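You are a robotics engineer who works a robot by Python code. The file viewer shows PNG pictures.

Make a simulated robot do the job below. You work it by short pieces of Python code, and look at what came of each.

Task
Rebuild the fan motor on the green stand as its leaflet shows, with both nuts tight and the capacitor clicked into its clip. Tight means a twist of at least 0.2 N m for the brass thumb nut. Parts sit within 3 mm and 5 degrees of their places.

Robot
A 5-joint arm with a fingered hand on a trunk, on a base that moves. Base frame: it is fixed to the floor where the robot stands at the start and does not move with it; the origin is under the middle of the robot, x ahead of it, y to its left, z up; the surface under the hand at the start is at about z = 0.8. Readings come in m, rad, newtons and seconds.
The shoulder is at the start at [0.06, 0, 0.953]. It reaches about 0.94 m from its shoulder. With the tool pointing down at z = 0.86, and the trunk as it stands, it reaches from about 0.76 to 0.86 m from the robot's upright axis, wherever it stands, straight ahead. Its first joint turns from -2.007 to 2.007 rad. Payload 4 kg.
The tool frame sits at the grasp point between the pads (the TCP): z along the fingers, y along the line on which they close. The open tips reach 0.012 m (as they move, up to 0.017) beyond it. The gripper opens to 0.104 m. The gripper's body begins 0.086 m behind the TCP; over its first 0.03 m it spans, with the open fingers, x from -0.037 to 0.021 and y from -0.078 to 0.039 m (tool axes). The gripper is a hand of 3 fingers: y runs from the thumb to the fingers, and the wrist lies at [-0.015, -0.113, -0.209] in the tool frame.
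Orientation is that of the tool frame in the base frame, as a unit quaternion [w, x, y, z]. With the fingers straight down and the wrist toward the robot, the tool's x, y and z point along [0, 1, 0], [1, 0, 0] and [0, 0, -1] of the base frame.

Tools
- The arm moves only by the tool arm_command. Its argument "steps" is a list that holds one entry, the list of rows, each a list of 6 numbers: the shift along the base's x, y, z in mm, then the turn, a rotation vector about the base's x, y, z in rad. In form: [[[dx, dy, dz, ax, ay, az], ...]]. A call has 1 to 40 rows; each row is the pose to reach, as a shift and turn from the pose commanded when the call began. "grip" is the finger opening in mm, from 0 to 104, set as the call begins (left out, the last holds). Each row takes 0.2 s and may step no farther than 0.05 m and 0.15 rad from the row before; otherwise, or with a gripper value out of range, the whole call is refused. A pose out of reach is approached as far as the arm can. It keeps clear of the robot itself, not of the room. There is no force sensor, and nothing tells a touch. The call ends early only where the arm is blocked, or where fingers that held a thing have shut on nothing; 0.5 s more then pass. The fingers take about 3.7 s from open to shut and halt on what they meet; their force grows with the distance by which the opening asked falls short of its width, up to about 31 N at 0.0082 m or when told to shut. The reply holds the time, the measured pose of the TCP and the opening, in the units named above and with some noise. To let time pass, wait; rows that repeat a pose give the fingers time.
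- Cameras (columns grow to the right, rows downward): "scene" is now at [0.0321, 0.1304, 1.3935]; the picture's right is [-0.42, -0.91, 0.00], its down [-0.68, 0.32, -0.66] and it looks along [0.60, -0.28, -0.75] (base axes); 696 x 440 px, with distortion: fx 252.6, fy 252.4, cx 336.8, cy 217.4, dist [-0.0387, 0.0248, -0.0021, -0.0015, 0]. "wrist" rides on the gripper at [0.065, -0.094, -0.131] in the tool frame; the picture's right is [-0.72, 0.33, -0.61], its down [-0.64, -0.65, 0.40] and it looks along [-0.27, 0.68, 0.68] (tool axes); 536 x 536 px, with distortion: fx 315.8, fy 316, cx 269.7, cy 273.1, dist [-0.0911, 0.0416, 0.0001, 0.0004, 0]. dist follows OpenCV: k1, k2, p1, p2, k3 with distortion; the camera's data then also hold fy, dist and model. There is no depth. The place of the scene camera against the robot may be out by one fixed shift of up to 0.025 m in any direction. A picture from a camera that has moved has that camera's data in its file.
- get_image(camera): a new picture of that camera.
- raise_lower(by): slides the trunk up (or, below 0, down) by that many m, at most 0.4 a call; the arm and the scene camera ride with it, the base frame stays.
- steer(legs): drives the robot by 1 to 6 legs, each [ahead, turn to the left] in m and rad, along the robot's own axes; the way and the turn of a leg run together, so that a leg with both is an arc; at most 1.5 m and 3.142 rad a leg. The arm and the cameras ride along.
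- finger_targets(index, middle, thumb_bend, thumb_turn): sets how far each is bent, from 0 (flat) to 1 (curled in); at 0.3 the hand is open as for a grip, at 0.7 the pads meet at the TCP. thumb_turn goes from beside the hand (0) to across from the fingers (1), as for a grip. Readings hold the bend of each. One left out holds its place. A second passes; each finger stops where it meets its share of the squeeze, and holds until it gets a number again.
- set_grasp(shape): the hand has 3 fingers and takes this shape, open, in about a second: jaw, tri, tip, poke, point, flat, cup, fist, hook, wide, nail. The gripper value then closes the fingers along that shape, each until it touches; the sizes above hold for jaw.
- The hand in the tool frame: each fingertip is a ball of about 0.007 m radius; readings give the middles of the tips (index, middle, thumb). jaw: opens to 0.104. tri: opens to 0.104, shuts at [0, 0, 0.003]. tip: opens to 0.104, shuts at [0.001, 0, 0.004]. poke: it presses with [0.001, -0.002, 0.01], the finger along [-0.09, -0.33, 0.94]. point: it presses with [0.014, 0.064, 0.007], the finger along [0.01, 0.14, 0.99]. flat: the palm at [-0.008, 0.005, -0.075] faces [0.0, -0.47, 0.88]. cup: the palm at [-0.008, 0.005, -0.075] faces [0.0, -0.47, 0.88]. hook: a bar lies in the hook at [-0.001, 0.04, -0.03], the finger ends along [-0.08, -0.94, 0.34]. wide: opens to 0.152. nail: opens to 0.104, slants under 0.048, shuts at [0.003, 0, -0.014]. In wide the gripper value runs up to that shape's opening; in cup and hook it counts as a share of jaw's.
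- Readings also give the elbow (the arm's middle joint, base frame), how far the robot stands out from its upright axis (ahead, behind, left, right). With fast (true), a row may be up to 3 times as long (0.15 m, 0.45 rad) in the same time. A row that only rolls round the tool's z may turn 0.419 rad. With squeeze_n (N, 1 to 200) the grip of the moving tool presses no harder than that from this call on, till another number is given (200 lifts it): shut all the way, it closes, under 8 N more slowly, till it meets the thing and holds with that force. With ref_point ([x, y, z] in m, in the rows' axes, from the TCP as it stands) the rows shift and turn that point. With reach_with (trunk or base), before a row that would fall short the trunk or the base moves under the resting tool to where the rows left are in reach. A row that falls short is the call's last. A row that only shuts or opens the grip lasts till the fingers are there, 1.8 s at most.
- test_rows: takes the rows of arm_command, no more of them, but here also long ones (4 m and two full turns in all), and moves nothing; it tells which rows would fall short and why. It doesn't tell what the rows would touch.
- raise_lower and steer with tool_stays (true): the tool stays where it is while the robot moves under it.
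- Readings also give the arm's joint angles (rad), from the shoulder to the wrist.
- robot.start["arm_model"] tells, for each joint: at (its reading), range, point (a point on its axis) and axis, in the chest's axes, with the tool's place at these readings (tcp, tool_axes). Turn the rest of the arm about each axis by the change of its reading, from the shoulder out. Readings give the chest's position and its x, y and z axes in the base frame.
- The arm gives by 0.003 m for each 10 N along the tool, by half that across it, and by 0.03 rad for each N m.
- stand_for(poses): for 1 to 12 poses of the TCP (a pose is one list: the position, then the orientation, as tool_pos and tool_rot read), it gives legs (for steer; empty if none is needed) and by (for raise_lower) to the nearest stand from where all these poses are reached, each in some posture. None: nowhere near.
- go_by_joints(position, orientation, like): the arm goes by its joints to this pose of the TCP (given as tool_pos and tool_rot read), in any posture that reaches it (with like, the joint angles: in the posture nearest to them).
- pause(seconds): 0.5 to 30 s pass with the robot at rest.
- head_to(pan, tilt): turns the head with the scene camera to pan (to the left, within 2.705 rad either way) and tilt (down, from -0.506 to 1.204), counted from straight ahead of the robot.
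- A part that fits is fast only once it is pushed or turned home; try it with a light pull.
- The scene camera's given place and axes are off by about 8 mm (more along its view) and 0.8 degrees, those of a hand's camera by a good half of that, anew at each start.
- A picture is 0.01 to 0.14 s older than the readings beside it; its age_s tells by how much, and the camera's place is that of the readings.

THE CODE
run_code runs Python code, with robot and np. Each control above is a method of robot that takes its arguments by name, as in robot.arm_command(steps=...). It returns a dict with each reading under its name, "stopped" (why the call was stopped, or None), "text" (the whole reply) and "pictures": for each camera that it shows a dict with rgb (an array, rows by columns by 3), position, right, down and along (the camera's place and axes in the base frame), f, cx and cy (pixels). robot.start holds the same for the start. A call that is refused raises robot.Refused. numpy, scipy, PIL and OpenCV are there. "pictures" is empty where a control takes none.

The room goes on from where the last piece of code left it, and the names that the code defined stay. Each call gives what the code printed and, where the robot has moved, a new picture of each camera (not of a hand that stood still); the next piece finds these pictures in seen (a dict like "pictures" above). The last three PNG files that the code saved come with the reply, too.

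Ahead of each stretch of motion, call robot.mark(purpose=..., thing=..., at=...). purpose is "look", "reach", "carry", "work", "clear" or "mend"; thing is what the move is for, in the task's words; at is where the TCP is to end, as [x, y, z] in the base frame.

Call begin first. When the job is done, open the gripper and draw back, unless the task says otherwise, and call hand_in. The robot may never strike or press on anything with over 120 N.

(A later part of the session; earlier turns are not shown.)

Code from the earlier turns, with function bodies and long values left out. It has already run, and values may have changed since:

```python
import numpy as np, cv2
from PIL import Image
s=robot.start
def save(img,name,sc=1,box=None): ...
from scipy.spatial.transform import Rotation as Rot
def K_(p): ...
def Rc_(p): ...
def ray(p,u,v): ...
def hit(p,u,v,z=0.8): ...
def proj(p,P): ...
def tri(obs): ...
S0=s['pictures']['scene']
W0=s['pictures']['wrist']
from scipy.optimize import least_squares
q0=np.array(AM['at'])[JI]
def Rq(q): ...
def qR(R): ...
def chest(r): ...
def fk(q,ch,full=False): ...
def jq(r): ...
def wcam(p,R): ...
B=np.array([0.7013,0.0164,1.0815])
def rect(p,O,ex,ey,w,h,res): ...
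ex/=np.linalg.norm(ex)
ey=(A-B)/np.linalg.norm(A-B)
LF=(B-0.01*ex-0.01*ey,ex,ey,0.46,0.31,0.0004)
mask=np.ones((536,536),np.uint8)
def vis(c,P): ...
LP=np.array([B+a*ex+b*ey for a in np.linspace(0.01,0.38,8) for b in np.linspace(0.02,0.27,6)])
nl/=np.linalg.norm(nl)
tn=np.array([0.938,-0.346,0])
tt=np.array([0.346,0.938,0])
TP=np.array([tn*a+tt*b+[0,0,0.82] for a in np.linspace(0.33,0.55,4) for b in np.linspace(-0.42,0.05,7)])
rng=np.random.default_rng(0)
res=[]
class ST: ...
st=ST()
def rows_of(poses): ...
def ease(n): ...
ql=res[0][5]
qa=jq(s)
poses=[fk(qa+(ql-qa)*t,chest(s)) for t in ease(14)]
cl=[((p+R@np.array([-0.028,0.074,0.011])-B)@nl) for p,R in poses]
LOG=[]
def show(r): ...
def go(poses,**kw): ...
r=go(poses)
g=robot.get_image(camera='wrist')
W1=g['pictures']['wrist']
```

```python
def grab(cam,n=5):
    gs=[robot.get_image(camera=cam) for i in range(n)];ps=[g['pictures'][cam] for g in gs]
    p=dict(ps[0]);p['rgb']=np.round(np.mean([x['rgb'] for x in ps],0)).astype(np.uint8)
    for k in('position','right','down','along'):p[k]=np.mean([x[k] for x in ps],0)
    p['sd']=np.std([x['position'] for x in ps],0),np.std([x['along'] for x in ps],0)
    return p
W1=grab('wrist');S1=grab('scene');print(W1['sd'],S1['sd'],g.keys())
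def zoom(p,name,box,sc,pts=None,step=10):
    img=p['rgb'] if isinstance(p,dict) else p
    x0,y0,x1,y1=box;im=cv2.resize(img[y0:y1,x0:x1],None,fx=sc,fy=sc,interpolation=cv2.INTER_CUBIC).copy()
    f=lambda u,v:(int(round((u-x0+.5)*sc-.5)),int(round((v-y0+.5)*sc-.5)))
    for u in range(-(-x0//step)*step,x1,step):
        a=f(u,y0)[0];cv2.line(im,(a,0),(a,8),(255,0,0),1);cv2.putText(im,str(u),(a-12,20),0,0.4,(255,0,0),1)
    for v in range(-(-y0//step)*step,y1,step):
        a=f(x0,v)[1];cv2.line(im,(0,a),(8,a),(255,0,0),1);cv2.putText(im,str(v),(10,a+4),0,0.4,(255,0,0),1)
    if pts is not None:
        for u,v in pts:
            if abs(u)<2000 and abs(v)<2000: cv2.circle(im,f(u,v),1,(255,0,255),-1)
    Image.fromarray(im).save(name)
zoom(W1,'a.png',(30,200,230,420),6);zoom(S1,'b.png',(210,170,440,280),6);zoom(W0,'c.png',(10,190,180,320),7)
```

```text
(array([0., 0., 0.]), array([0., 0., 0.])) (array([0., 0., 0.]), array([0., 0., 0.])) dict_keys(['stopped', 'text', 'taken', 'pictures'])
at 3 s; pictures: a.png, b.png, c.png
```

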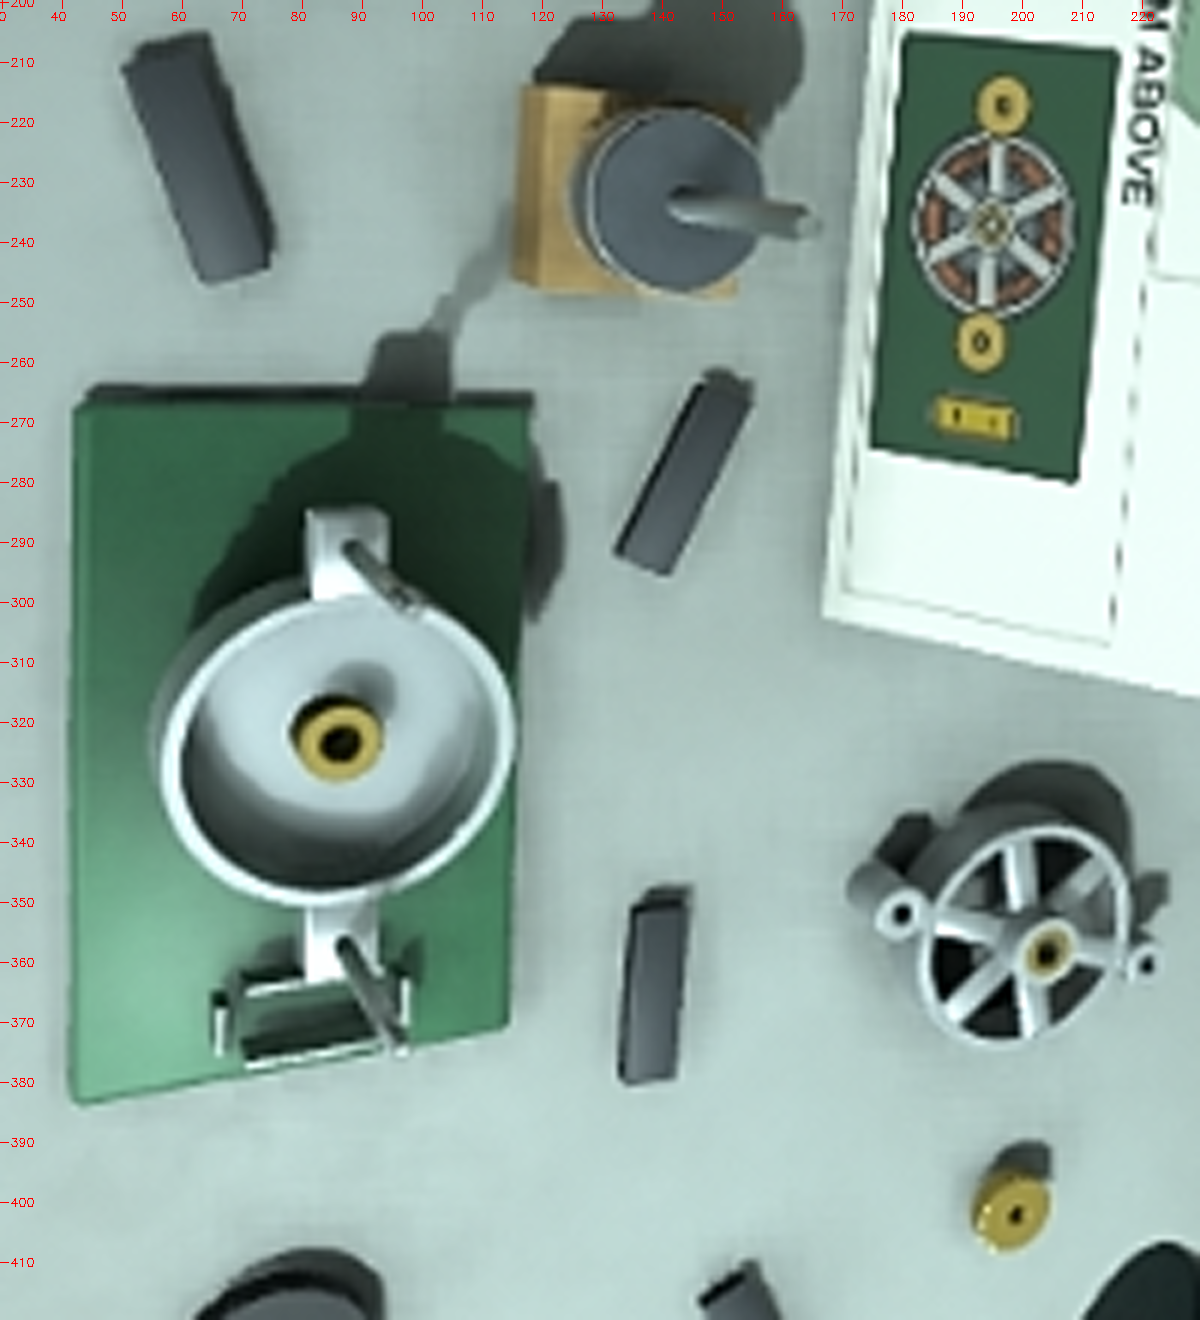

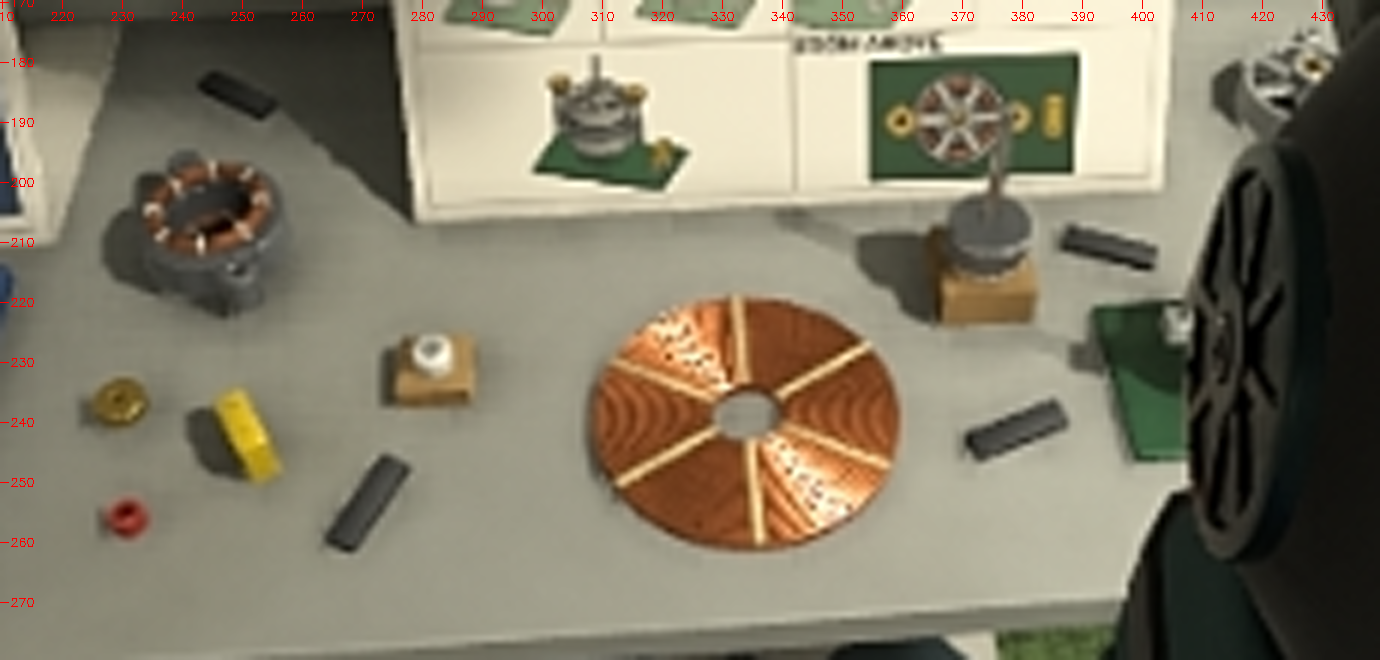

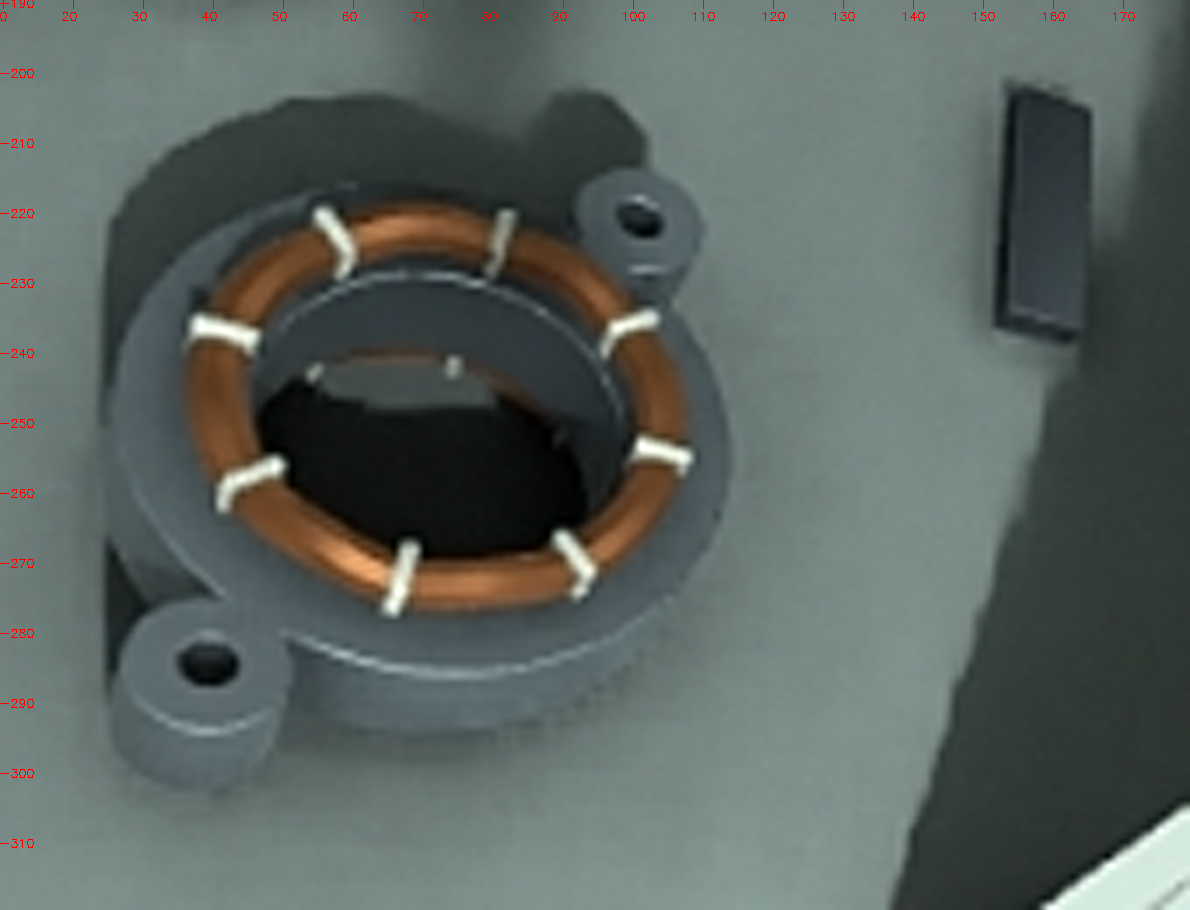

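```python
print(tri([(W0,135,335),(W1,190.7,49.7)]))
print(tri([(W0,385,165),(W1,384.3,31.8)]))
print(tri([(W0,158.7,219.5),(W1,252.5,14.5)]))
print(tri([(W0,37,423),(W1,121.5,23.5)]))
print(tri([(S1,279.0,206.5),(W1,190.7,49.7)]))
print(tri([(S1,403.3,201),(W1,166.7,302.3)]))
print(tri([(S1,379,241),(W1,62.5,227)]))
print(tri([(S1,394.5,210.5),(W1,143.7,279.5)]))
print(tri([(S1,334,238.3),(W1,82.3,132.5)]))
print(tri([(S1,429,180.5),(W1,204,358.5)]))
print(tri([(S1,376.3,193),(W1,164,237)]))
print(tri([(S1,374.8,206.5),(W1,143,233)]))
def top(p,name,c,z,w,res,grid=0.05):
    # picture up = +x, left = +y
    O=np.array([c[0]+w/2,c[1]+w/2,z]);im=rect(p,O,np.array([0,-1.,0]),np.array([-1.,0,0]),w,w,res).copy()
    for x in np.arange(np.ceil((c[0]-w/2)/grid)*grid,c[0]+w/2,grid):
        v=int(round((O[0]-x)/res));cv2.putText(im,'%.3f'%x,(2,v+4),0,0.45,(255,0,0),1)
        for y in np.arange(np.ceil((c[1]-w/2)/grid)*grid,c[1]+w/2,grid):
            u=int(round((O[1]-y)/res));cv2.drawMarker(im,(u,v),(255,0,0),cv2.MARKER_CROSS,7,1);cv2.putText(im,'%.3f'%y,(u-20,12),0,0.45,(255,0,0),1)
    Image.fromarray(im).save(name)
top(W1,'a.png',(0.4,-0.25),0.81,0.7,0.0006);top(S1,'b.png',(0.5,0.0),0.815,0.8,0.0007);top(W0,'c.png',(0.62,0.16),0.84,0.2,0.00025,0.02)
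```

```text
(array([0.6085, 0.0589, 0.8018]), [array([-0.8,  0.5]), array([0.5, 0.2])])
(array([0.7484, 0.0019, 1.0663]), [array([-0.5,  1. ]), array([ 0.6, -0.5])])
(array([0.7623, 0.1303, 0.793 ]), [array([-0.3,  0.3]), array([ 0.2, -0. ])])
(array([0.4952, 0.0788, 0.8214]), [array([ 0.1, -0. ]), array([-0.1, -0.1])])
(array([0.6098, 0.0614, 0.808 ]), [array([1.5, 1.3]), array([ 2.6, -2.9])])
(array([ 0.4582, -0.3209,  0.814 ]), [array([4.8, 0.5]), array([ 2.8, -8.6])])
(array([ 0.3488, -0.1599,  0.8219]), [array([4.9, 1.1]), array([ 4.4, -9.2])])
(array([ 0.4329, -0.2692,  0.8158]), [array([4.8, 0.7]), array([ 3.3, -8.6])])
(array([ 0.4108, -0.0472,  0.8199]), [array([3.7, 1.7]), array([ 4.4, -7.1])])
(array([ 0.4799, -0.4325,  0.8479]), [array([ 5.1, -0.5]), array([ 1.4, -9.1])])
(array([ 0.4558, -0.2021,  0.8955]), [array([4. , 1.2]), array([ 4. , -7.6])])
(array([ 0.4408, -0.194 ,  0.8576]), [array([4.1, 1.2]), array([ 3.9, -7.7])])
at 3 s; pictures: a.png, b.png, c.png
```

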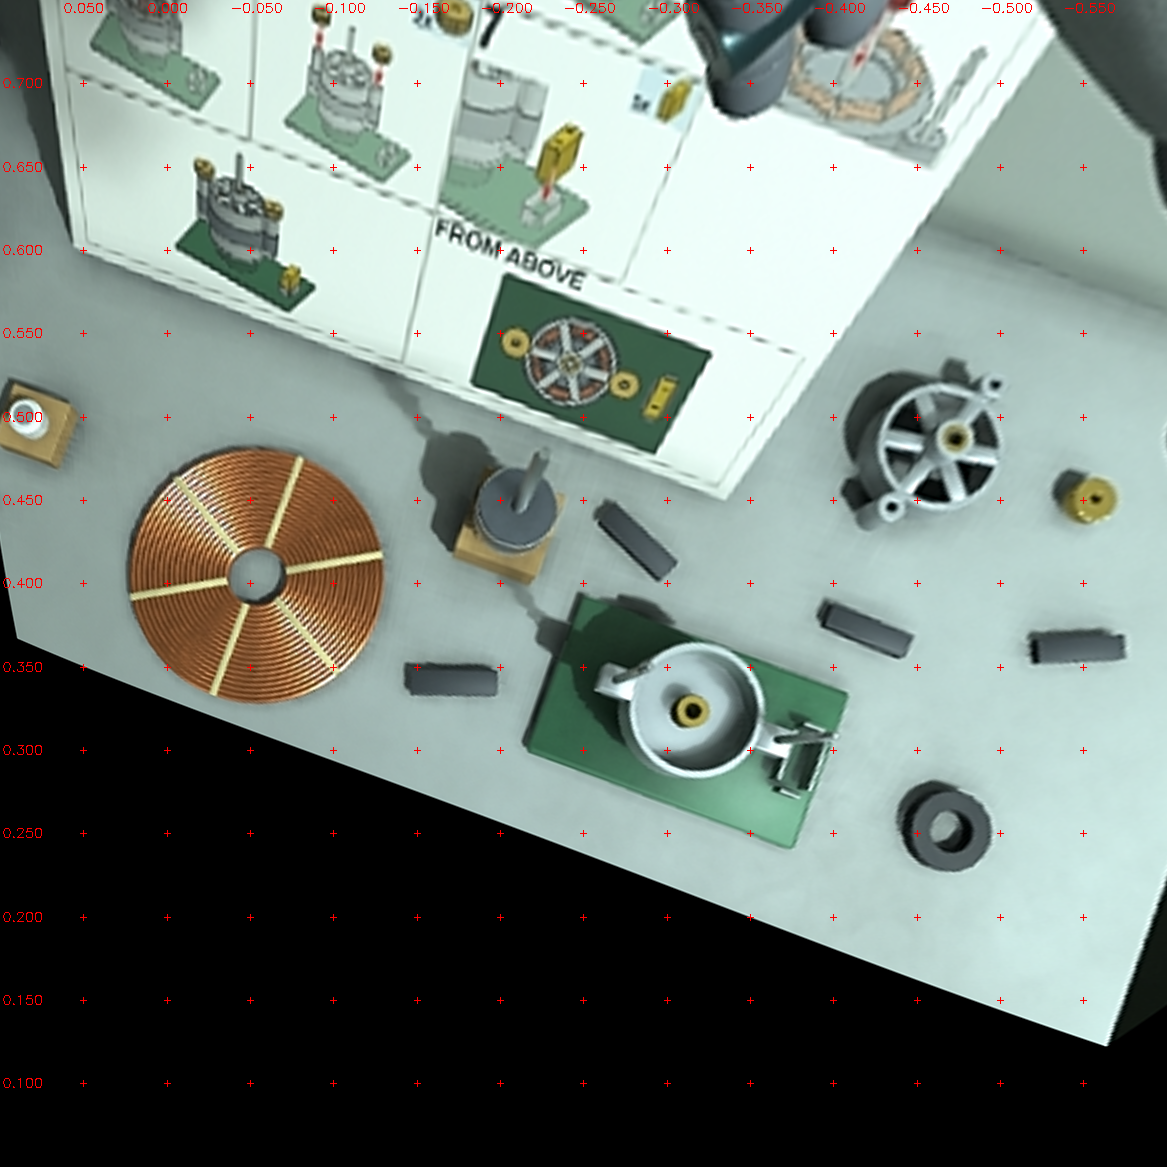

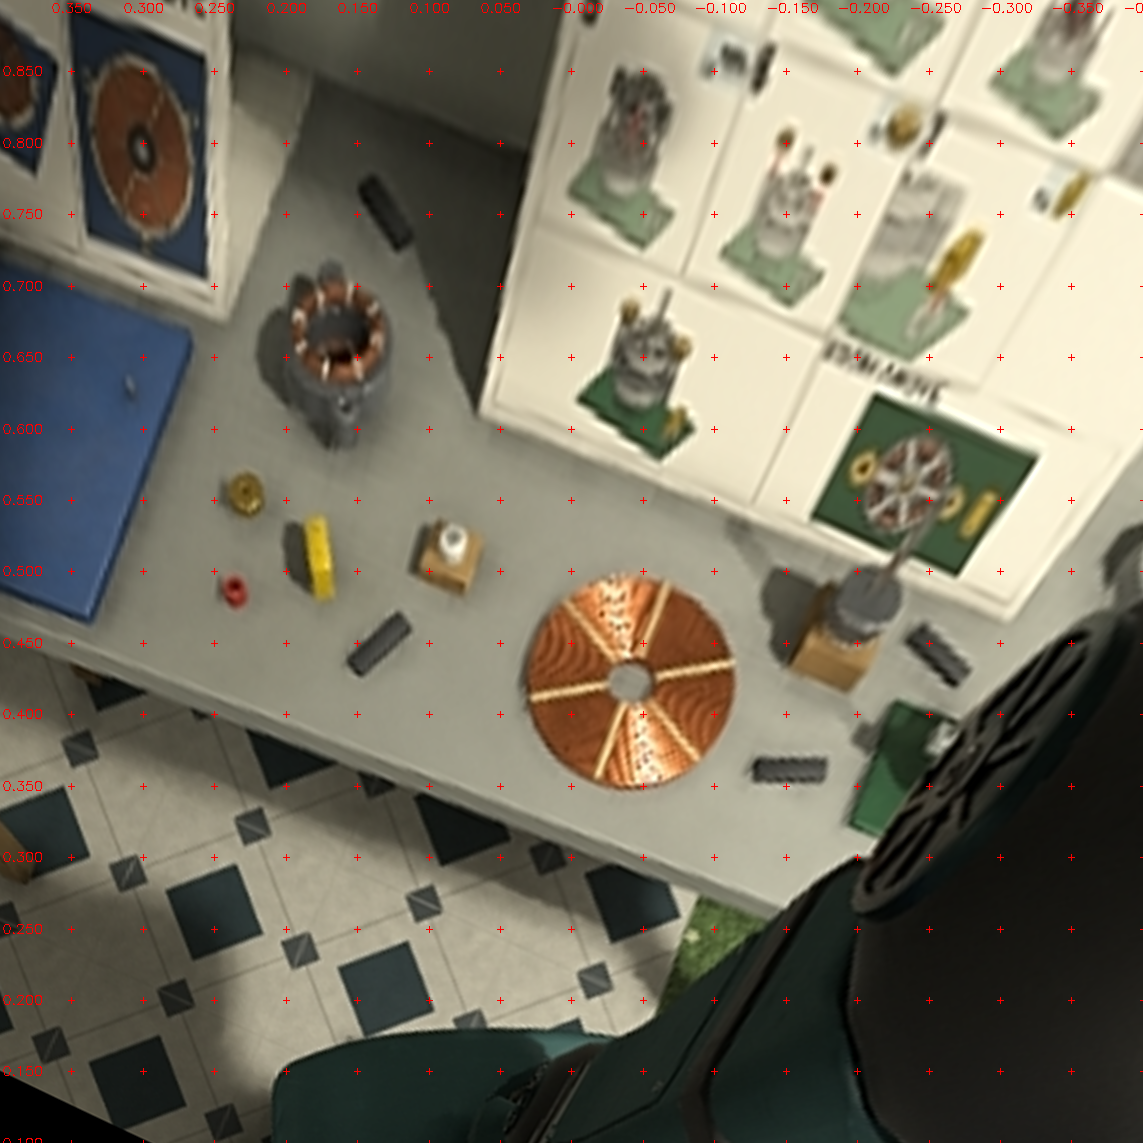

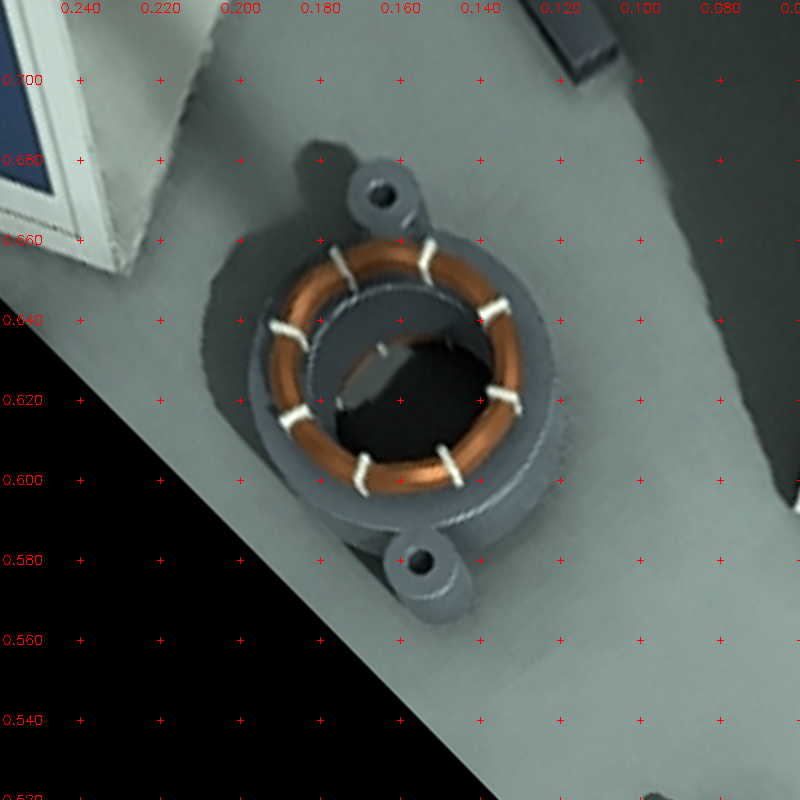

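```python
for u,v in [(478,305),(495,350),(508,388)]: 
    P=hit(S0,u,v,0);print(P,P@tn,P@tt)
for u,v in [(530,190),(600,285),(690,400)]: 
    P=hit(S0,u,v,0.9);print(P,P@tn,P@tt)
zoom(S0,'a.png',(380,130,696,440),3.5,step=20)
# feature matches on the leaflet between the two wrist pictures
A=np.array([0.6085,0.0589,0.8018]);B=np.array([0.7484,0.0019,1.0663]);C_=hit(W1,166.7,302.3,0.8018);ex=(C_-A)/np.linalg.norm(C_-A);ey=(A-B)/np.linalg.norm(A-B);print(C_,ex,ex@ey,np.linalg.norm(C_-A),np.linalg.norm(A-B))
LF=(B-0.01*ex-0.01*ey,ex,ey,0.46,0.33,0.0004)
save(rect(W0,*LF),'b.png');save(rect(W1,*LF),'c.png')
```

```text
[ 0.1995 -0.8327  0.    ] 0.47527297677192354 -0.7120507908312503
[-0.0143 -0.7358 -0.    ] 0.24118697194883615 -0.6951138373989202
[-0.1575 -0.6624  0.    ] 0.08141073871323772 -0.675838128920532
[ 0.2833 -0.6075  0.9   ] 0.4759248370743302 -0.4718059016710737
[ 0.0144 -0.4788  0.9   ] 0.1791432504317536 -0.4441801283250268
[-0.15   -0.3904  0.9   ] -0.005631033436882158 -0.41814910278550754
[ 0.4527 -0.3381  0.8018] [-0.3652 -0.9309  0.    ] -0.006479688680911662 0.426496297228937 0.30460016414966035
at 3 s; pictures: a.png, b.png, c.png
```

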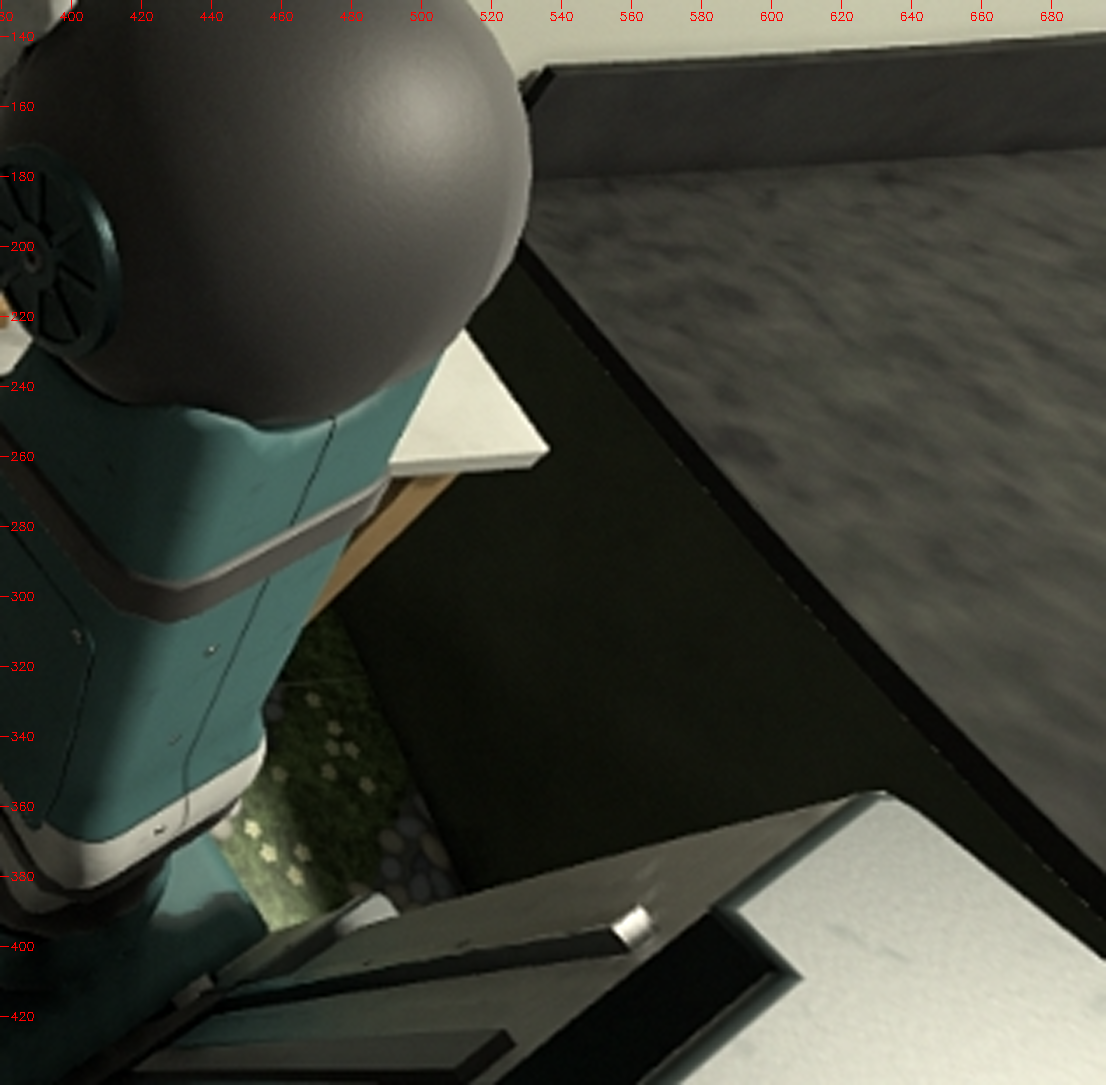

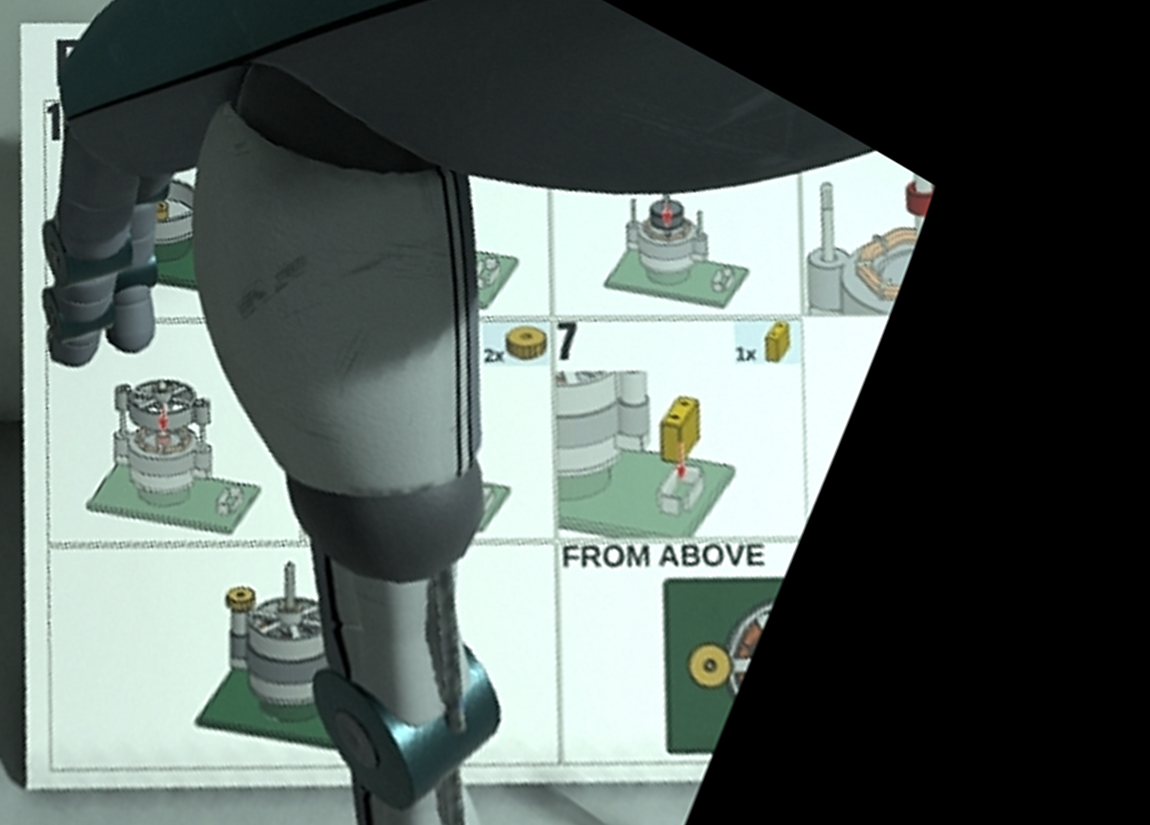

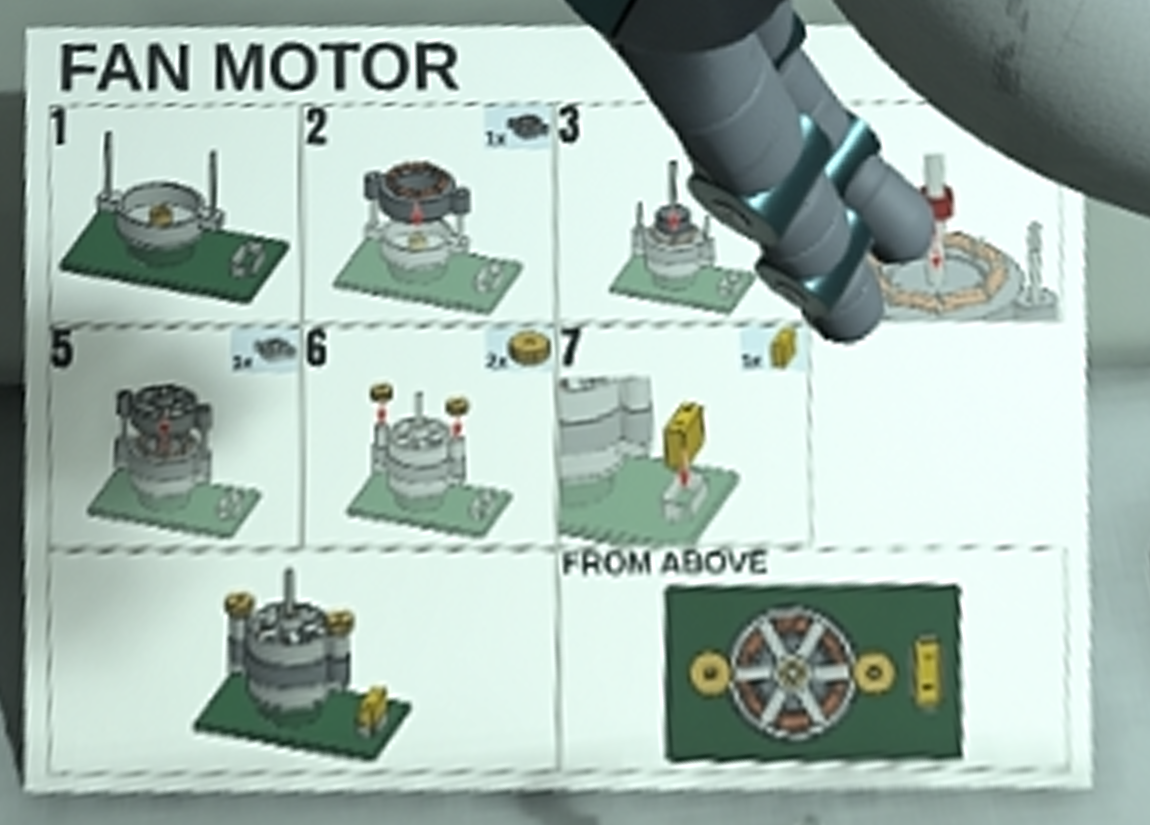

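```python
for W,r in((W0,s),(W1,LOG[0])):
    for nm,(p,R) in dict(read=(np.array(r['tool_pos']),Rq(r['tool_rot'])),fk=fk(jq(r),chest(r))).items():
        print(nm,R.T@(W['position']-p),Rot.from_matrix(R.T@Rc_(W)).as_rotvec())
p,R=fk(q0,chest(s));print('model',R.T@(W0['position']-p),Rot.from_matrix(R.T@Rc_(W0)).as_rotvec())
print('cmd',st.R.T@(W1['position']-st.p),Rot.from_matrix(st.R.T@Rc_(W1)).as_rotvec())
print(S0['position'],S1['position'],S0['along'],S1['along'],seen['wrist']['position'],W1['position'])
def match_plane(pa,pb,PL,pts,half=40,sr=25,thr=0.75,blur=2):
    ga=cv2.GaussianBlur(cv2.cvtColor(rect(pa,*PL),cv2.COLOR_RGB2GRAY),(0,0),blur);gb=cv2.GaussianBlur(cv2.cvtColor(rect(pb,*PL),cv2.COLOR_RGB2GRAY),(0,0),blur);out=[]
    for x,y in pts:
        if min(x,y)-half-sr<0 or x+half+sr>=ga.shape[1] or y+half+sr>=ga.shape[0]: out.append(None);continue
        m=cv2.matchTemplate(gb[y-half-sr:y+half+sr+1,x-half-sr:x+half+sr+1],ga[y-half:y+half+1,x-half:x+half+1],cv2.TM_CCOEFF_NORMED);_,v,_,l=cv2.minMaxLoc(m)
        P=lambda x,y:PL[0]+x*PL[5]*PL[1]+y*PL[5]*PL[2]
        print((x,y),round(v,2),l[0]-sr,l[1]-sr)
        out.append((proj(pa,P(x,y))[0],proj(pb,P(x+l[0]-sr,y+l[1]-sr))[0]) if v>thr else None)
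    return out
lp=[(160,440),(220,505),(525,350),(770,350),(680,440),(685,495),(620,560),(720,560),(705,668),(660,270),(235,620),(230,720)]
m01=match_plane(W1,W0,LF,lp,half=30,sr=20)
lp2=[(110,70),(380,70),(160,220),(420,220),(160,440),(420,460),(300,680),(790,670),(680,440),(670,240)]
m1s=match_plane(W1,S1,(LF[0]-0.04*ex-0.04*ey,ex,ey,0.54,0.41,0.0004),[(x+100,y+100) for x,y in lp2],half=70,sr=90,blur=4)
```

```text
read [ 0.0653 -0.0932 -0.1311] [-0.6794  0.8346  2.345 ]
fk [ 0.0658 -0.0944 -0.1315] [-0.6767  0.8359  2.3438]
read [ 0.0644 -0.0932 -0.1315] [-0.6788  0.8367  2.3439]
fk [ 0.0648 -0.0942 -0.1323] [-0.6794  0.8363  2.3445]
model [ 0.0657 -0.0944 -0.1315] [-0.6769  0.8355  2.3433]
cmd [ 0.0649 -0.0936 -0.132 ] [-0.6789  0.8369  2.3468]
[0.0321 0.1304 1.3935] [0.0322 0.1303 1.3935] [ 0.5981 -0.2761 -0.7523] [ 0.5981 -0.2761 -0.7524] [ 0.2953 -0.1347  1.3216] [ 0.2953 -0.1347  1.3216]
(160, 440) 0.88 -1 -5
(220, 505) 0.98 0 -5
(525, 350) 0.98 -3 -6
(770, 350) 0.97 -6 -6
(680, 440) 0.99 -4 -6
(685, 495) 0.97 -3 -7
(620, 560) 0.96 -1 -7
(720, 560) 0.96 -3 -7
(705, 668) 0.98 -1 -8
(660, 270) 0.96 -6 -5
(235, 620) 0.99 1 -6
(230, 720) 1.0 2 -4
(210, 170) 0.95 -25 11
(480, 170) 0.94 -38 13
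(260, 320) 0.97 -27 2
(520, 320) 0.97 -40 7
(260, 540) 0.97 -27 -8
(520, 560) 0.94 -40 -9
(400, 780) 0.94 -34 -24
(890, 770) 0.89 -62 -20
(780, 540) 0.98 -55 -6
(770, 340) 0.48 -89 52
at 3 s; pictures: none, as the robot has not moved
```

```python
CAMp=np.array([0.0651,-0.0937,-0.1315]);CAMR=Rot.from_rotvec([-0.6783,0.8358,2.3441]).as_matrix()
CAL={'w':np.zeros(6),'s':np.zeros(6)}
def kind(p): return 'w' if p['f']>300 else 's'
def cor(p,cal=None):
    e=(cal or CAL)[kind(p)];c=dict(p);M=Rot.from_matrix(Rc_(p)).as_matrix();c['position']=np.array(p['position'])+M@e[:3];M=M@Rot.from_rotvec(e[3:]).as_matrix();c['right'],c['down'],c['along']=M.T;return c
def toolpose(p):
    R=Rot.from_matrix(Rc_(p)).as_matrix()@CAMR.T;return np.array(p['position'])-R@CAMp,R
OBS={}
def add(n,p,u,v,sd=0.5): OBS.setdefault(n,[]).append((p,u,v,sd))
for i,m in enumerate(m01):
    if m: add('l%d'%i,W1,*m[0]);add('l%d'%i,W0,*m[1])
for i,m in enumerate(m1s):
    if m: add('s%d'%i,W1,*m[0]);add('s%d'%i,S1,*m[1])
add('l0',S1,*m1s[4][1]);add('l4',S1,*m1s[8][1]);OBS.pop('s4');OBS.pop('s8')
for n,o in dict(A=[(W0,134.6,334.8),(W1,190.7,49.7),(S1,278.8,206.3)],B=[(W0,384.5,164.5),(W1,384.3,31.8),(S1,269.7,108.5)],bar1=[(W0,158.7,219.0),(W1,252.5,14.5),(S1,249,185)],sens=[(W0,37,423),(W1,121.5,23.5),(S1,281.5,227.7)],
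  C=[(S1,403.3,201),(W1,166.7,302.3)],bar2=[(S1,378.7,240.7),(W1,62.5,227)],bar3=[(S1,394.5,210.2),(W1,143.7,279.5)],coil=[(S1,334,238.3),(W1,82.3,132.5)],bellhub=[(S1,428.7,180.3),(W1,203.7,358.2)],rtop=[(S1,376.2,193),(W1,164,237)],rbase=[(S1,374.6,206),(W1,143,233)],
  earN=[(W0,39.2,284),(S1,249.3,214.2)],gFL=[(W1,43,267),(S1,398.7,245)],gBL=[(W1,118.5,267.3),(S1,392,220.7)]).items():
    for p,u,v in o: add(n,p,u,v,0.6)
def pj(p,P):
    Q=(np.atleast_2d(P)-p['position'])@Rc_(p);x=Q[:,0]/Q[:,2];y=Q[:,1]/Q[:,2];r2=x*x+y*y;k1,k2,p1,p2,k3=p['dist'];f=1+k1*r2+k2*r2*r2
    return np.stack([(x*f+2*p1*x*y+p2*(r2+2*x*x))*p['f']+p['cx'],(y*f+p1*(r2+2*y*y)+2*p2*x*y)*p['fy']+p['cy']],1)
EXTRA=[lambda X,cal:[(X['A'][2]-X['C'][2])/0.0005,(X['bar1'][2]-X['bar2'][2])/0.001,(X['bar2'][2]-X['bar3'][2])/0.001,(X['gFL'][2]-X['gBL'][2])/0.001]]
PTS={}
def bundle(verbose=True):
    names=list(OBS);pics={id(o[0]):o[0] for n in names for o in OBS[n]}
    X0=[tri([(cor(p),u,v) for p,u,v,_ in OBS[n]])[0] if len(OBS[n])>1 else hit(cor(OBS[n][0][0]),*OBS[n][0][1:3],0.85) for n in names]
    by={k:[(i,o[1],o[2],o[3]) for i,n in enumerate(names) for o in OBS[n] if id(o[0])==k] for k in pics};by={k:np.array(v) for k,v in by.items()}
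    def f(x):
        cal={'w':x[:6],'s':x[6:12]};X=x[12:].reshape(-1,3);out=[x[:3]/0.004,x[3:6]/0.006,x[6:9]/0.015,x[9:12]/0.012]
        for k,p in pics.items():
            b=by[k];out.append(((pj(cor(p,cal),X[b[:,0].astype(int)])-b[:,1:3])/b[:,3:]).ravel())
        D=dict(zip(names,X))
        for e in EXTRA: out.append(np.ravel(e(D,cal)))
        return np.concatenate(out)
    r=least_squares(f,np.r_[CAL['w'],CAL['s'],np.ravel(X0)],loss='soft_l1',f_scale=2,x_scale=0.01)
    CAL['w']=r.x[:6];CAL['s']=r.x[6:12];PTS.update(zip(names,r.x[12:].reshape(-1,3)));sd=np.sqrt(np.diag(np.linalg.pinv(r.jac.T@r.jac)))
    print('cal',CAL,'sd',sd[:6],'rms',np.sqrt(np.mean(r.fun**2)))
    for i,n in enumerate(names):
        if (verbose is True and not n[1:].isdigit()) or (verbose is not True and n in verbose): print(n,PTS[n],sd[12+3*i:15+3*i],[np.round(pj(cor(p),PTS[n])[0]-[u,v],1).tolist() for p,u,v,_ in OBS[n]])
bundle()
p,R=toolpose(W0);tips=np.array(s['fingertips'])
zoom(W0,'a.png',(160,220,380,500),4,np.r_[pj(cor(W0),p+tips@R.T),pj(W0,p+tips@R.T)]);print(pj(cor(W0),p+tips@R.T),pj(W0,p+tips@R.T))
```

```text
cal {'w': array([ 0.0009, -0.0012,  0.0016,  0.0028,  0.0096,  0.0034]), 's': array([ 0.0118,  0.0079, -0.0355,  0.0052,  0.0054, -0.0022])} sd [0.0032 0.0029 0.004  0.0025 0.0048 0.0048] rms 0.3548550845117843
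A [0.6115 0.0578 0.8101] [0.0036 0.0032 0.0064] [[-0.2, 0.0], [0.1, 0.2], [-0.1, -0.4]]
B [0.7498 0.0017 1.0705] [0.0034 0.0024 0.0044] [[0.2, -0.3], [-0.5, 0.2], [-0.2, -0.0]]
bar1 [0.7579 0.1259 0.8095] [0.0045 0.0034 0.0067] [[0.4, 0.1], [-0.1, -0.5], [0.1, 0.2]]
sens [0.4997 0.0775 0.8287] [0.0037 0.0034 0.006 ] [[0.2, -0.1], [-0.2, -0.3], [0.4, 0.3]]
C [ 0.458  -0.3342  0.8101] [0.0038 0.0046 0.0064] [[0.0, -0.0], [-0.0, -0.0]]
bar2 [ 0.3484 -0.1702  0.8097] [0.004  0.0039 0.0068] [[0.0, 0.3], [0.1, -0.0]]
bar3 [ 0.4329 -0.2818  0.8099] [0.0037 0.0044 0.0068] [[0.0, 0.4], [0.1, 0.0]]
coil [ 0.4116 -0.0532  0.8118] [0.004  0.0035 0.0072] [[-0.0, -0.0], [-0.0, 0.0]]
bellhub [ 0.4814 -0.4499  0.8432] [0.0048 0.0071 0.0095] [[-0.1, 0.0], [-0.0, 0.0]]
rtop [ 0.4518 -0.2091  0.9011] [0.0039 0.0037 0.0072] [[-0.3, -0.1], [-0.1, 0.1]]
rbase [ 0.4381 -0.2017  0.8611] [0.0039 0.0038 0.0074] [[-0.1, -0.0], [-0.0, 0.0]]
earN [0.5857 0.1539 0.8388] [0.0041 0.0035 0.0069] [[-0.0, -0.0], [0.0, 0.0]]
gFL [ 0.3083 -0.2148  0.8118] [0.0042 0.0042 0.0073] [[0.2, -0.1], [0.3, 0.5]]
gBL [ 0.4009 -0.249   0.8116] [0.0039 0.0042 0.0074] [[-0.3, 0.2], [-0.5, -0.6]]
[[279.5976 265.5569]
 [296.3719 281.3951]
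 [209.4258 451.2366]] [[283.8858 262.986 ]
 [300.4623 278.8132]
 [214.6514 444.9264]]
at 3 s; pictures: a.png
```

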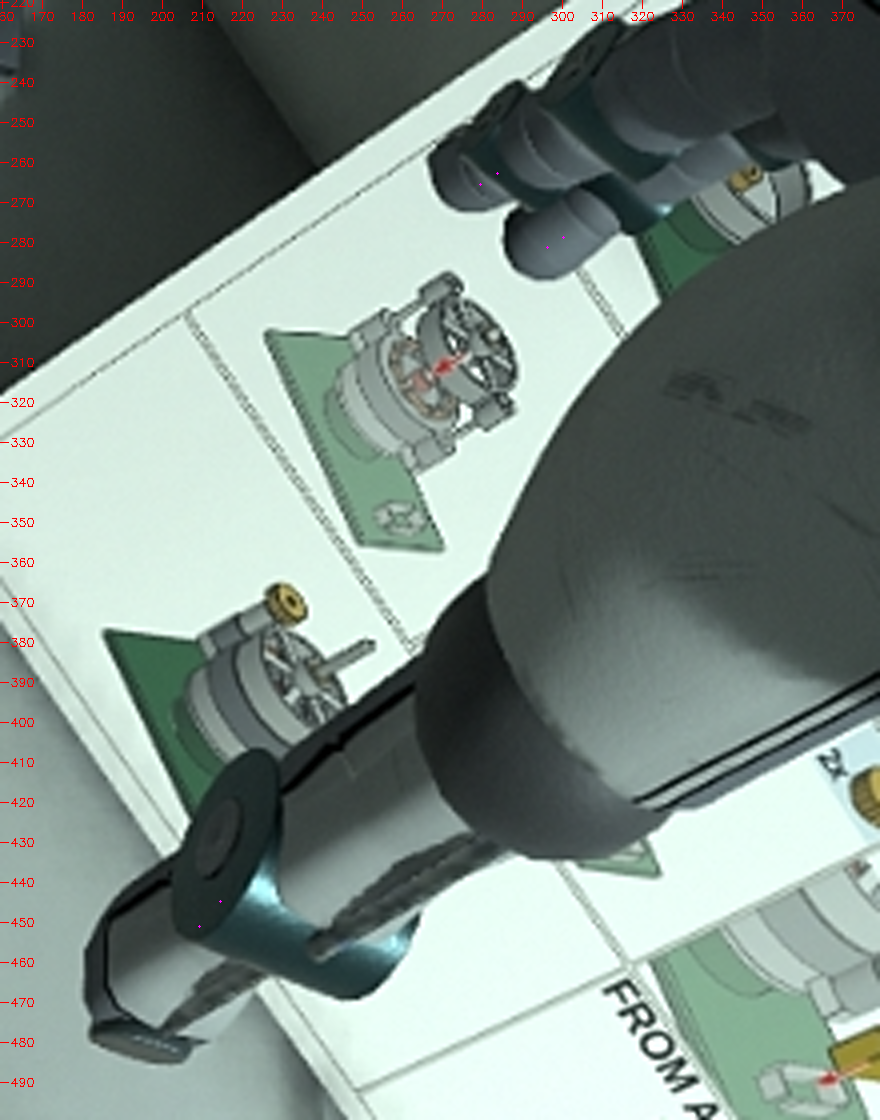

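```python
def tipres(X,cal):
    p,R=toolpose(W0);return (pj(cor(W0,cal),p+tips[:2]@R.T)-[[277.5,262.5],[295,279.5]])/2.0
EXTRA.append(tipres);bundle(['A','earN','gFL'])
def H(p,u,v,z): return hit(cor(p),u,v,z)
ang=lambda d:np.degrees(np.arctan2(d[1],d[0]))
zt=PTS['earN'][2]
e1=H(W0,39.2,284,zt);e2=H(W0,100.8,220.3,zt);SC=(e1+e2)/2;print('ears',e1,e2,SC,np.linalg.norm(e1-e2),ang(e2-e1))
for z in(0.84,0.85,0.86):
    a=H(W1,87.5,290.3,z);b=H(W1,86.7,356.7,z);print('studbase',a,b,np.linalg.norm(a-b),ang(b-a))
for z in(0.90,0.91,0.92,0.93):
    a=H(W1,98.5,300.5,z);b=H(W1,96.3,373.3,z);print('studtop',a,b,np.linalg.norm(a-b),ang(b-a))
print('ear bottom',[ (z,H(W0,37.3,302,z),H(W0,38.8,294,zt)) for z in (0.81,0.815,0.82)])
print('bell',H(W1,179.6,351.6,0.84),H(W1,220.3,360,0.84),ang(H(W1,220.3,360,0.84)-H(W1,179.6,351.6,0.84)))
DOWN=np.array([0,0,-1.]);EX,EY,EZ=np.eye(3)
def ik(P,D=DOWN,d=EZ,pt=np.zeros(3),qi=None,ch=None):
    ch=ch or chest(st.r);P=np.array(P,float)
    if qi is None:
        l=ch[1].T@(P-ch[0]);qi=np.array([-np.arctan2(l[1],l[0]-0.06),0.3,2.0,0.3,0])
    def f(q):
        p,R=fk(q,ch);return np.r_[p+R@pt-P,0.3*(R@d-D)]
    r=least_squares(f,qi,xtol=1e-12);assert np.abs(r.fun).max()<1e-4,r.fun
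    return r.x
def yawv(a,g=0): return np.array([np.cos(np.radians(a))*np.cos(np.radians(g)),np.sin(np.radians(a))*np.cos(np.radians(g)),-np.sin(np.radians(g))])
def F(q): return fk(q,chest(st.r))
for dz in(0,0.06,0.1):
    ch=(chest(s)[0]+[0,0,dz],np.eye(3))
    print(dz,[np.round(ik(P,ch=ch),2).tolist() for P in([0.63,0.16,0.83],[0.33,-0.3,1.03],[0.33,-0.3,0.86],[0.345,-0.26,0.92],[0.45,-0.56,0.815])])
```

```text
cal {'w': array([0.0022, 0.0001, 0.0025, 0.0023, 0.0084, 0.0007]), 's': array([ 0.0131,  0.0074, -0.0347,  0.0052,  0.0063, -0.0042])} sd [0.0013 0.001  0.004  0.0019 0.0043 0.0034] rms 0.3569096812250608
A [0.611  0.0557 0.8098] [0.0034 0.0019 0.0041] [[-0.2, 0.0], [0.1, 0.2], [-0.0, -0.4]]
earN [0.585  0.1517 0.8384] [0.0037 0.0021 0.0053] [[-0.0, -0.0], [0.1, 0.0]]
gFL [ 0.3084 -0.2174  0.8118] [0.0032 0.0025 0.0053] [[0.2, -0.2], [0.4, 0.5]]
ears [0.585  0.1517 0.8384] [0.678  0.1615 0.8384] [0.6315 0.1566 0.8384] 0.0934785846894318 5.992593674737319
studbase [ 0.3464 -0.2617  0.84  ] [ 0.3132 -0.3537  0.84  ] 0.09782371895512118 -109.81810565155362
studbase [ 0.3454 -0.2591  0.85  ] [ 0.3129 -0.3492  0.85  ] 0.09579065785941511 -109.81810565155362
studbase [ 0.3444 -0.2565  0.86  ] [ 0.3126 -0.3447  0.86  ] 0.09375759676370898 -109.81810565155365
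studtop [ 0.3479 -0.2631  0.9   ] [ 0.3137 -0.3538  0.9   ] 0.09686581008772185 -110.65350656778021
studtop [ 0.3467 -0.2601  0.91  ] [ 0.3133 -0.3486  0.91  ] 0.09456585914425145 -110.65350656778021
studtop [ 0.3455 -0.2571  0.92  ] [ 0.313  -0.3434  0.92  ] 0.09226590820078102 -110.65350656778024
studtop [ 0.3443 -0.2541  0.93  ] [ 0.3126 -0.3383  0.93  ] 0.08996595725731066 -110.65350656778023
ear bottom [(0.81, array([0.5806, 0.1466, 0.81  ]), array([0.5778, 0.1455, 0.8384])), (0.815, array([0.579 , 0.1457, 0.815 ]), array([0.5778, 0.1455, 0.8384])), (0.82, array([0.5774, 0.1447, 0.82  ]), array([0.5778, 0.1455, 0.8384]))]
bell [ 0.4448 -0.4183  0.84  ] [ 0.5141 -0.4767  0.84  ] -40.11296058735501
0 [[-0.25, 0.46, 1.82, 0.22, -0.0], [0.88, -0.3, 2.11, 0.68, -0.0], [0.88, -0.07, 2.43, 0.14, -0.0], [0.78, -0.24, 2.39, 0.35, -0.0], [0.99, 0.71, 1.43, 0.35, -0.0]]
0.06 [[-0.25, 0.57, 1.84, 0.08, -0.0], [0.88, -0.25, 2.25, 0.5, -0.0], [0.88, 0.09, 2.48, -0.08, -0.0], [0.78, -0.12, 2.48, 0.14, -0.0], [0.99, 0.81, 1.45, 0.24, -0.0]]
0.1 [[-0.25, 0.65, 1.85, -0.0, -0.0], [0.88, -0.2, 2.33, 0.37, -0.0], [0.88, 0.21, 2.5, -0.22, -0.0], [0.78, -0.02, 2.52, -0.01, -0.0], [0.99, 0.88, 1.45, 0.17, -0.0]]
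at 3 s; pictures: none, as the robot has not moved
```

```python
from scipy.interpolate import CubicSpline,PchipInterpolator
A2=tri([(cor(W0),35,187),(cor(S1),218,209.5)])[0];print(A2)
A,B,C_=PTS['A'],PTS['B'],PTS['C'];ex=(C_-A)/np.linalg.norm(C_-A);up=(B-A)/np.linalg.norm(B-A)
HP=[(np.array(p,float),r) for p,r in [((0.006,0.059,0.003),.008),((-0.011,0.059,0.004),.008),((0,-0.06,0.002),.009),((0,0.058,-0.035),.02),((-0.005,0.02,-0.085),.028),((0,-0.055,-0.04),.015),((-0.005,-0.045,-0.09),.035),((0.07,-0.1,-0.14),.03),((-0.015,-0.06,-0.14),.045),((-0.015,-0.113,-0.209),.06)]]
def leafclear(p,R):
    m=9
    for O,w in((A,(0,0.425)),(A2,(-0.56,0))):
        for h,r in HP:
            X=p+R@h-O;a=np.clip(X@ex,*w);b=np.clip(X@up,0,0.305);m=min(m,np.linalg.norm(X-a*ex-b*up)-r)
    return m
def qcmd():
    ch=chest(st.r)
    def f(q):
        p,R=fk(q,ch);return np.r_[p-st.p,0.1*Rot.from_matrix(R@st.R.T).as_rotvec()]
    return least_squares(f,jq(st.r)).x
def path(qs,v=0.04,w=0.13,nmin=2):
    qs=np.array([qcmd()]+list(qs));Fs=[F(q) for q in qs]
    d=lambda a,b:max(np.linalg.norm(a[0]-b[0])/v,Rot.from_matrix(a[1]@b[1].T).magnitude()/w)
    u=np.r_[0,np.cumsum([max(d(a,b),1e-3)**0.7 for a,b in zip(Fs,Fs[1:])])];sp=PchipInterpolator(u,qs)
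    uu=np.linspace(0,u[-1],120);G=[F(sp(x)) for x in uu];L=np.r_[0,np.cumsum([d(a,b) for a,b in zip(G,G[1:])])]
    n=max(nmin,int(np.ceil(L[-1]))+3);k=np.arange(n)+.5;vel=np.minimum(1,np.minimum(k,n-k)/3);c=np.cumsum(vel)/vel.sum()
    return [F(sp(np.interp(x*L[-1],L,uu))) for x in c]
def check(poses):
    t=robot.test_rows(steps=[rows_of(poses)])['text'].split('\n')[0];c=min(leafclear(*x) for x in poses);print(len(poses),'rows;',t,'; leaflet clearance',round(c,3),'minz',round(min(p[2] for p,R in poses),4));return t.startswith('every') and c>0.008
def run(poses,**kw):
    assert check(poses);return go(poses,**kw)
PICS=[W0,W1];RD=[s,LOG[0]]
def snap():
    p=grab('wrist',3);PICS.append(p);RD.append(st.r);a,R=toolpose(p);print('pic',len(PICS)-1,'true-cmd mm',(a-st.p)*1000,'rot',Rot.from_matrix(R@st.R.T).as_rotvec());return p
qg0=ik([SC[0],SC[1],0.835],yawv(47),EY);qpre=ik([SC[0]-0.012,SC[1],0.90],yawv(45),EY)
print(qg0,leafclear(*F(qg0)),leafclear(*F(qpre)),F(qg0)[1][:,2])
qw=ik([0.47,0.10,1.0],yawv(28),EY);c=wcam(*F(qw));print(pj(c,[SC,[0.555,0.225,0.81],[0.485,0.23,0.81],[0.505,0.17,0.82],[0.5,0.078,0.83]]))
robot.mark(purpose='reach',thing='stator',at=[float(SC[0]),float(SC[1]),0.835])
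run(path([qw]));W2=snap();zoom(W2,'a.png',(0,60,300,400),4,step=20)
```

```text
[0.6794 0.2418 0.8067]
[-0.2861  0.419   1.9166  0.0316 -0.6912] 0.031255194331642255 0.05635506652142324 [ 0.3259 -0.3039 -0.8952]
[[227.4237 261.2698]
 [143.8868 226.6442]
 [ 79.7541 231.5772]
 [125.3423 281.564 ]
 [161.0278 369.1562]]
14 rows; every row is in reach ; leaflet clearance 0.152 minz 1.0
t 6.8 stopped None pos [0.4694, 0.0998, 0.9997] cmd [0.47 0.1  1.  ] roterr [-0.001  -0.0017  0.001 ] w 0.1036 
 q [-0.23, -0.234, 0.0, 2.149, 0.0, 0.555, -0.325] base [0.0007, 0.0033, 0.004] chest [0.0003, 0.0, 0.9528] 
 tips [[0.0059, 0.0583, 0.0033], [-0.0108, 0.0589, 0.0042], [-0.0002, -0.0595, 0.0014]] bend [0.3, 0.3, 0.3, 0.97]
pic 2 true-cmd mm [-0.546  -0.0372  0.1821] rot [-0.0002 -0.0027 -0.0011]
at 7 s; pictures: scene, wrist, a.png
```

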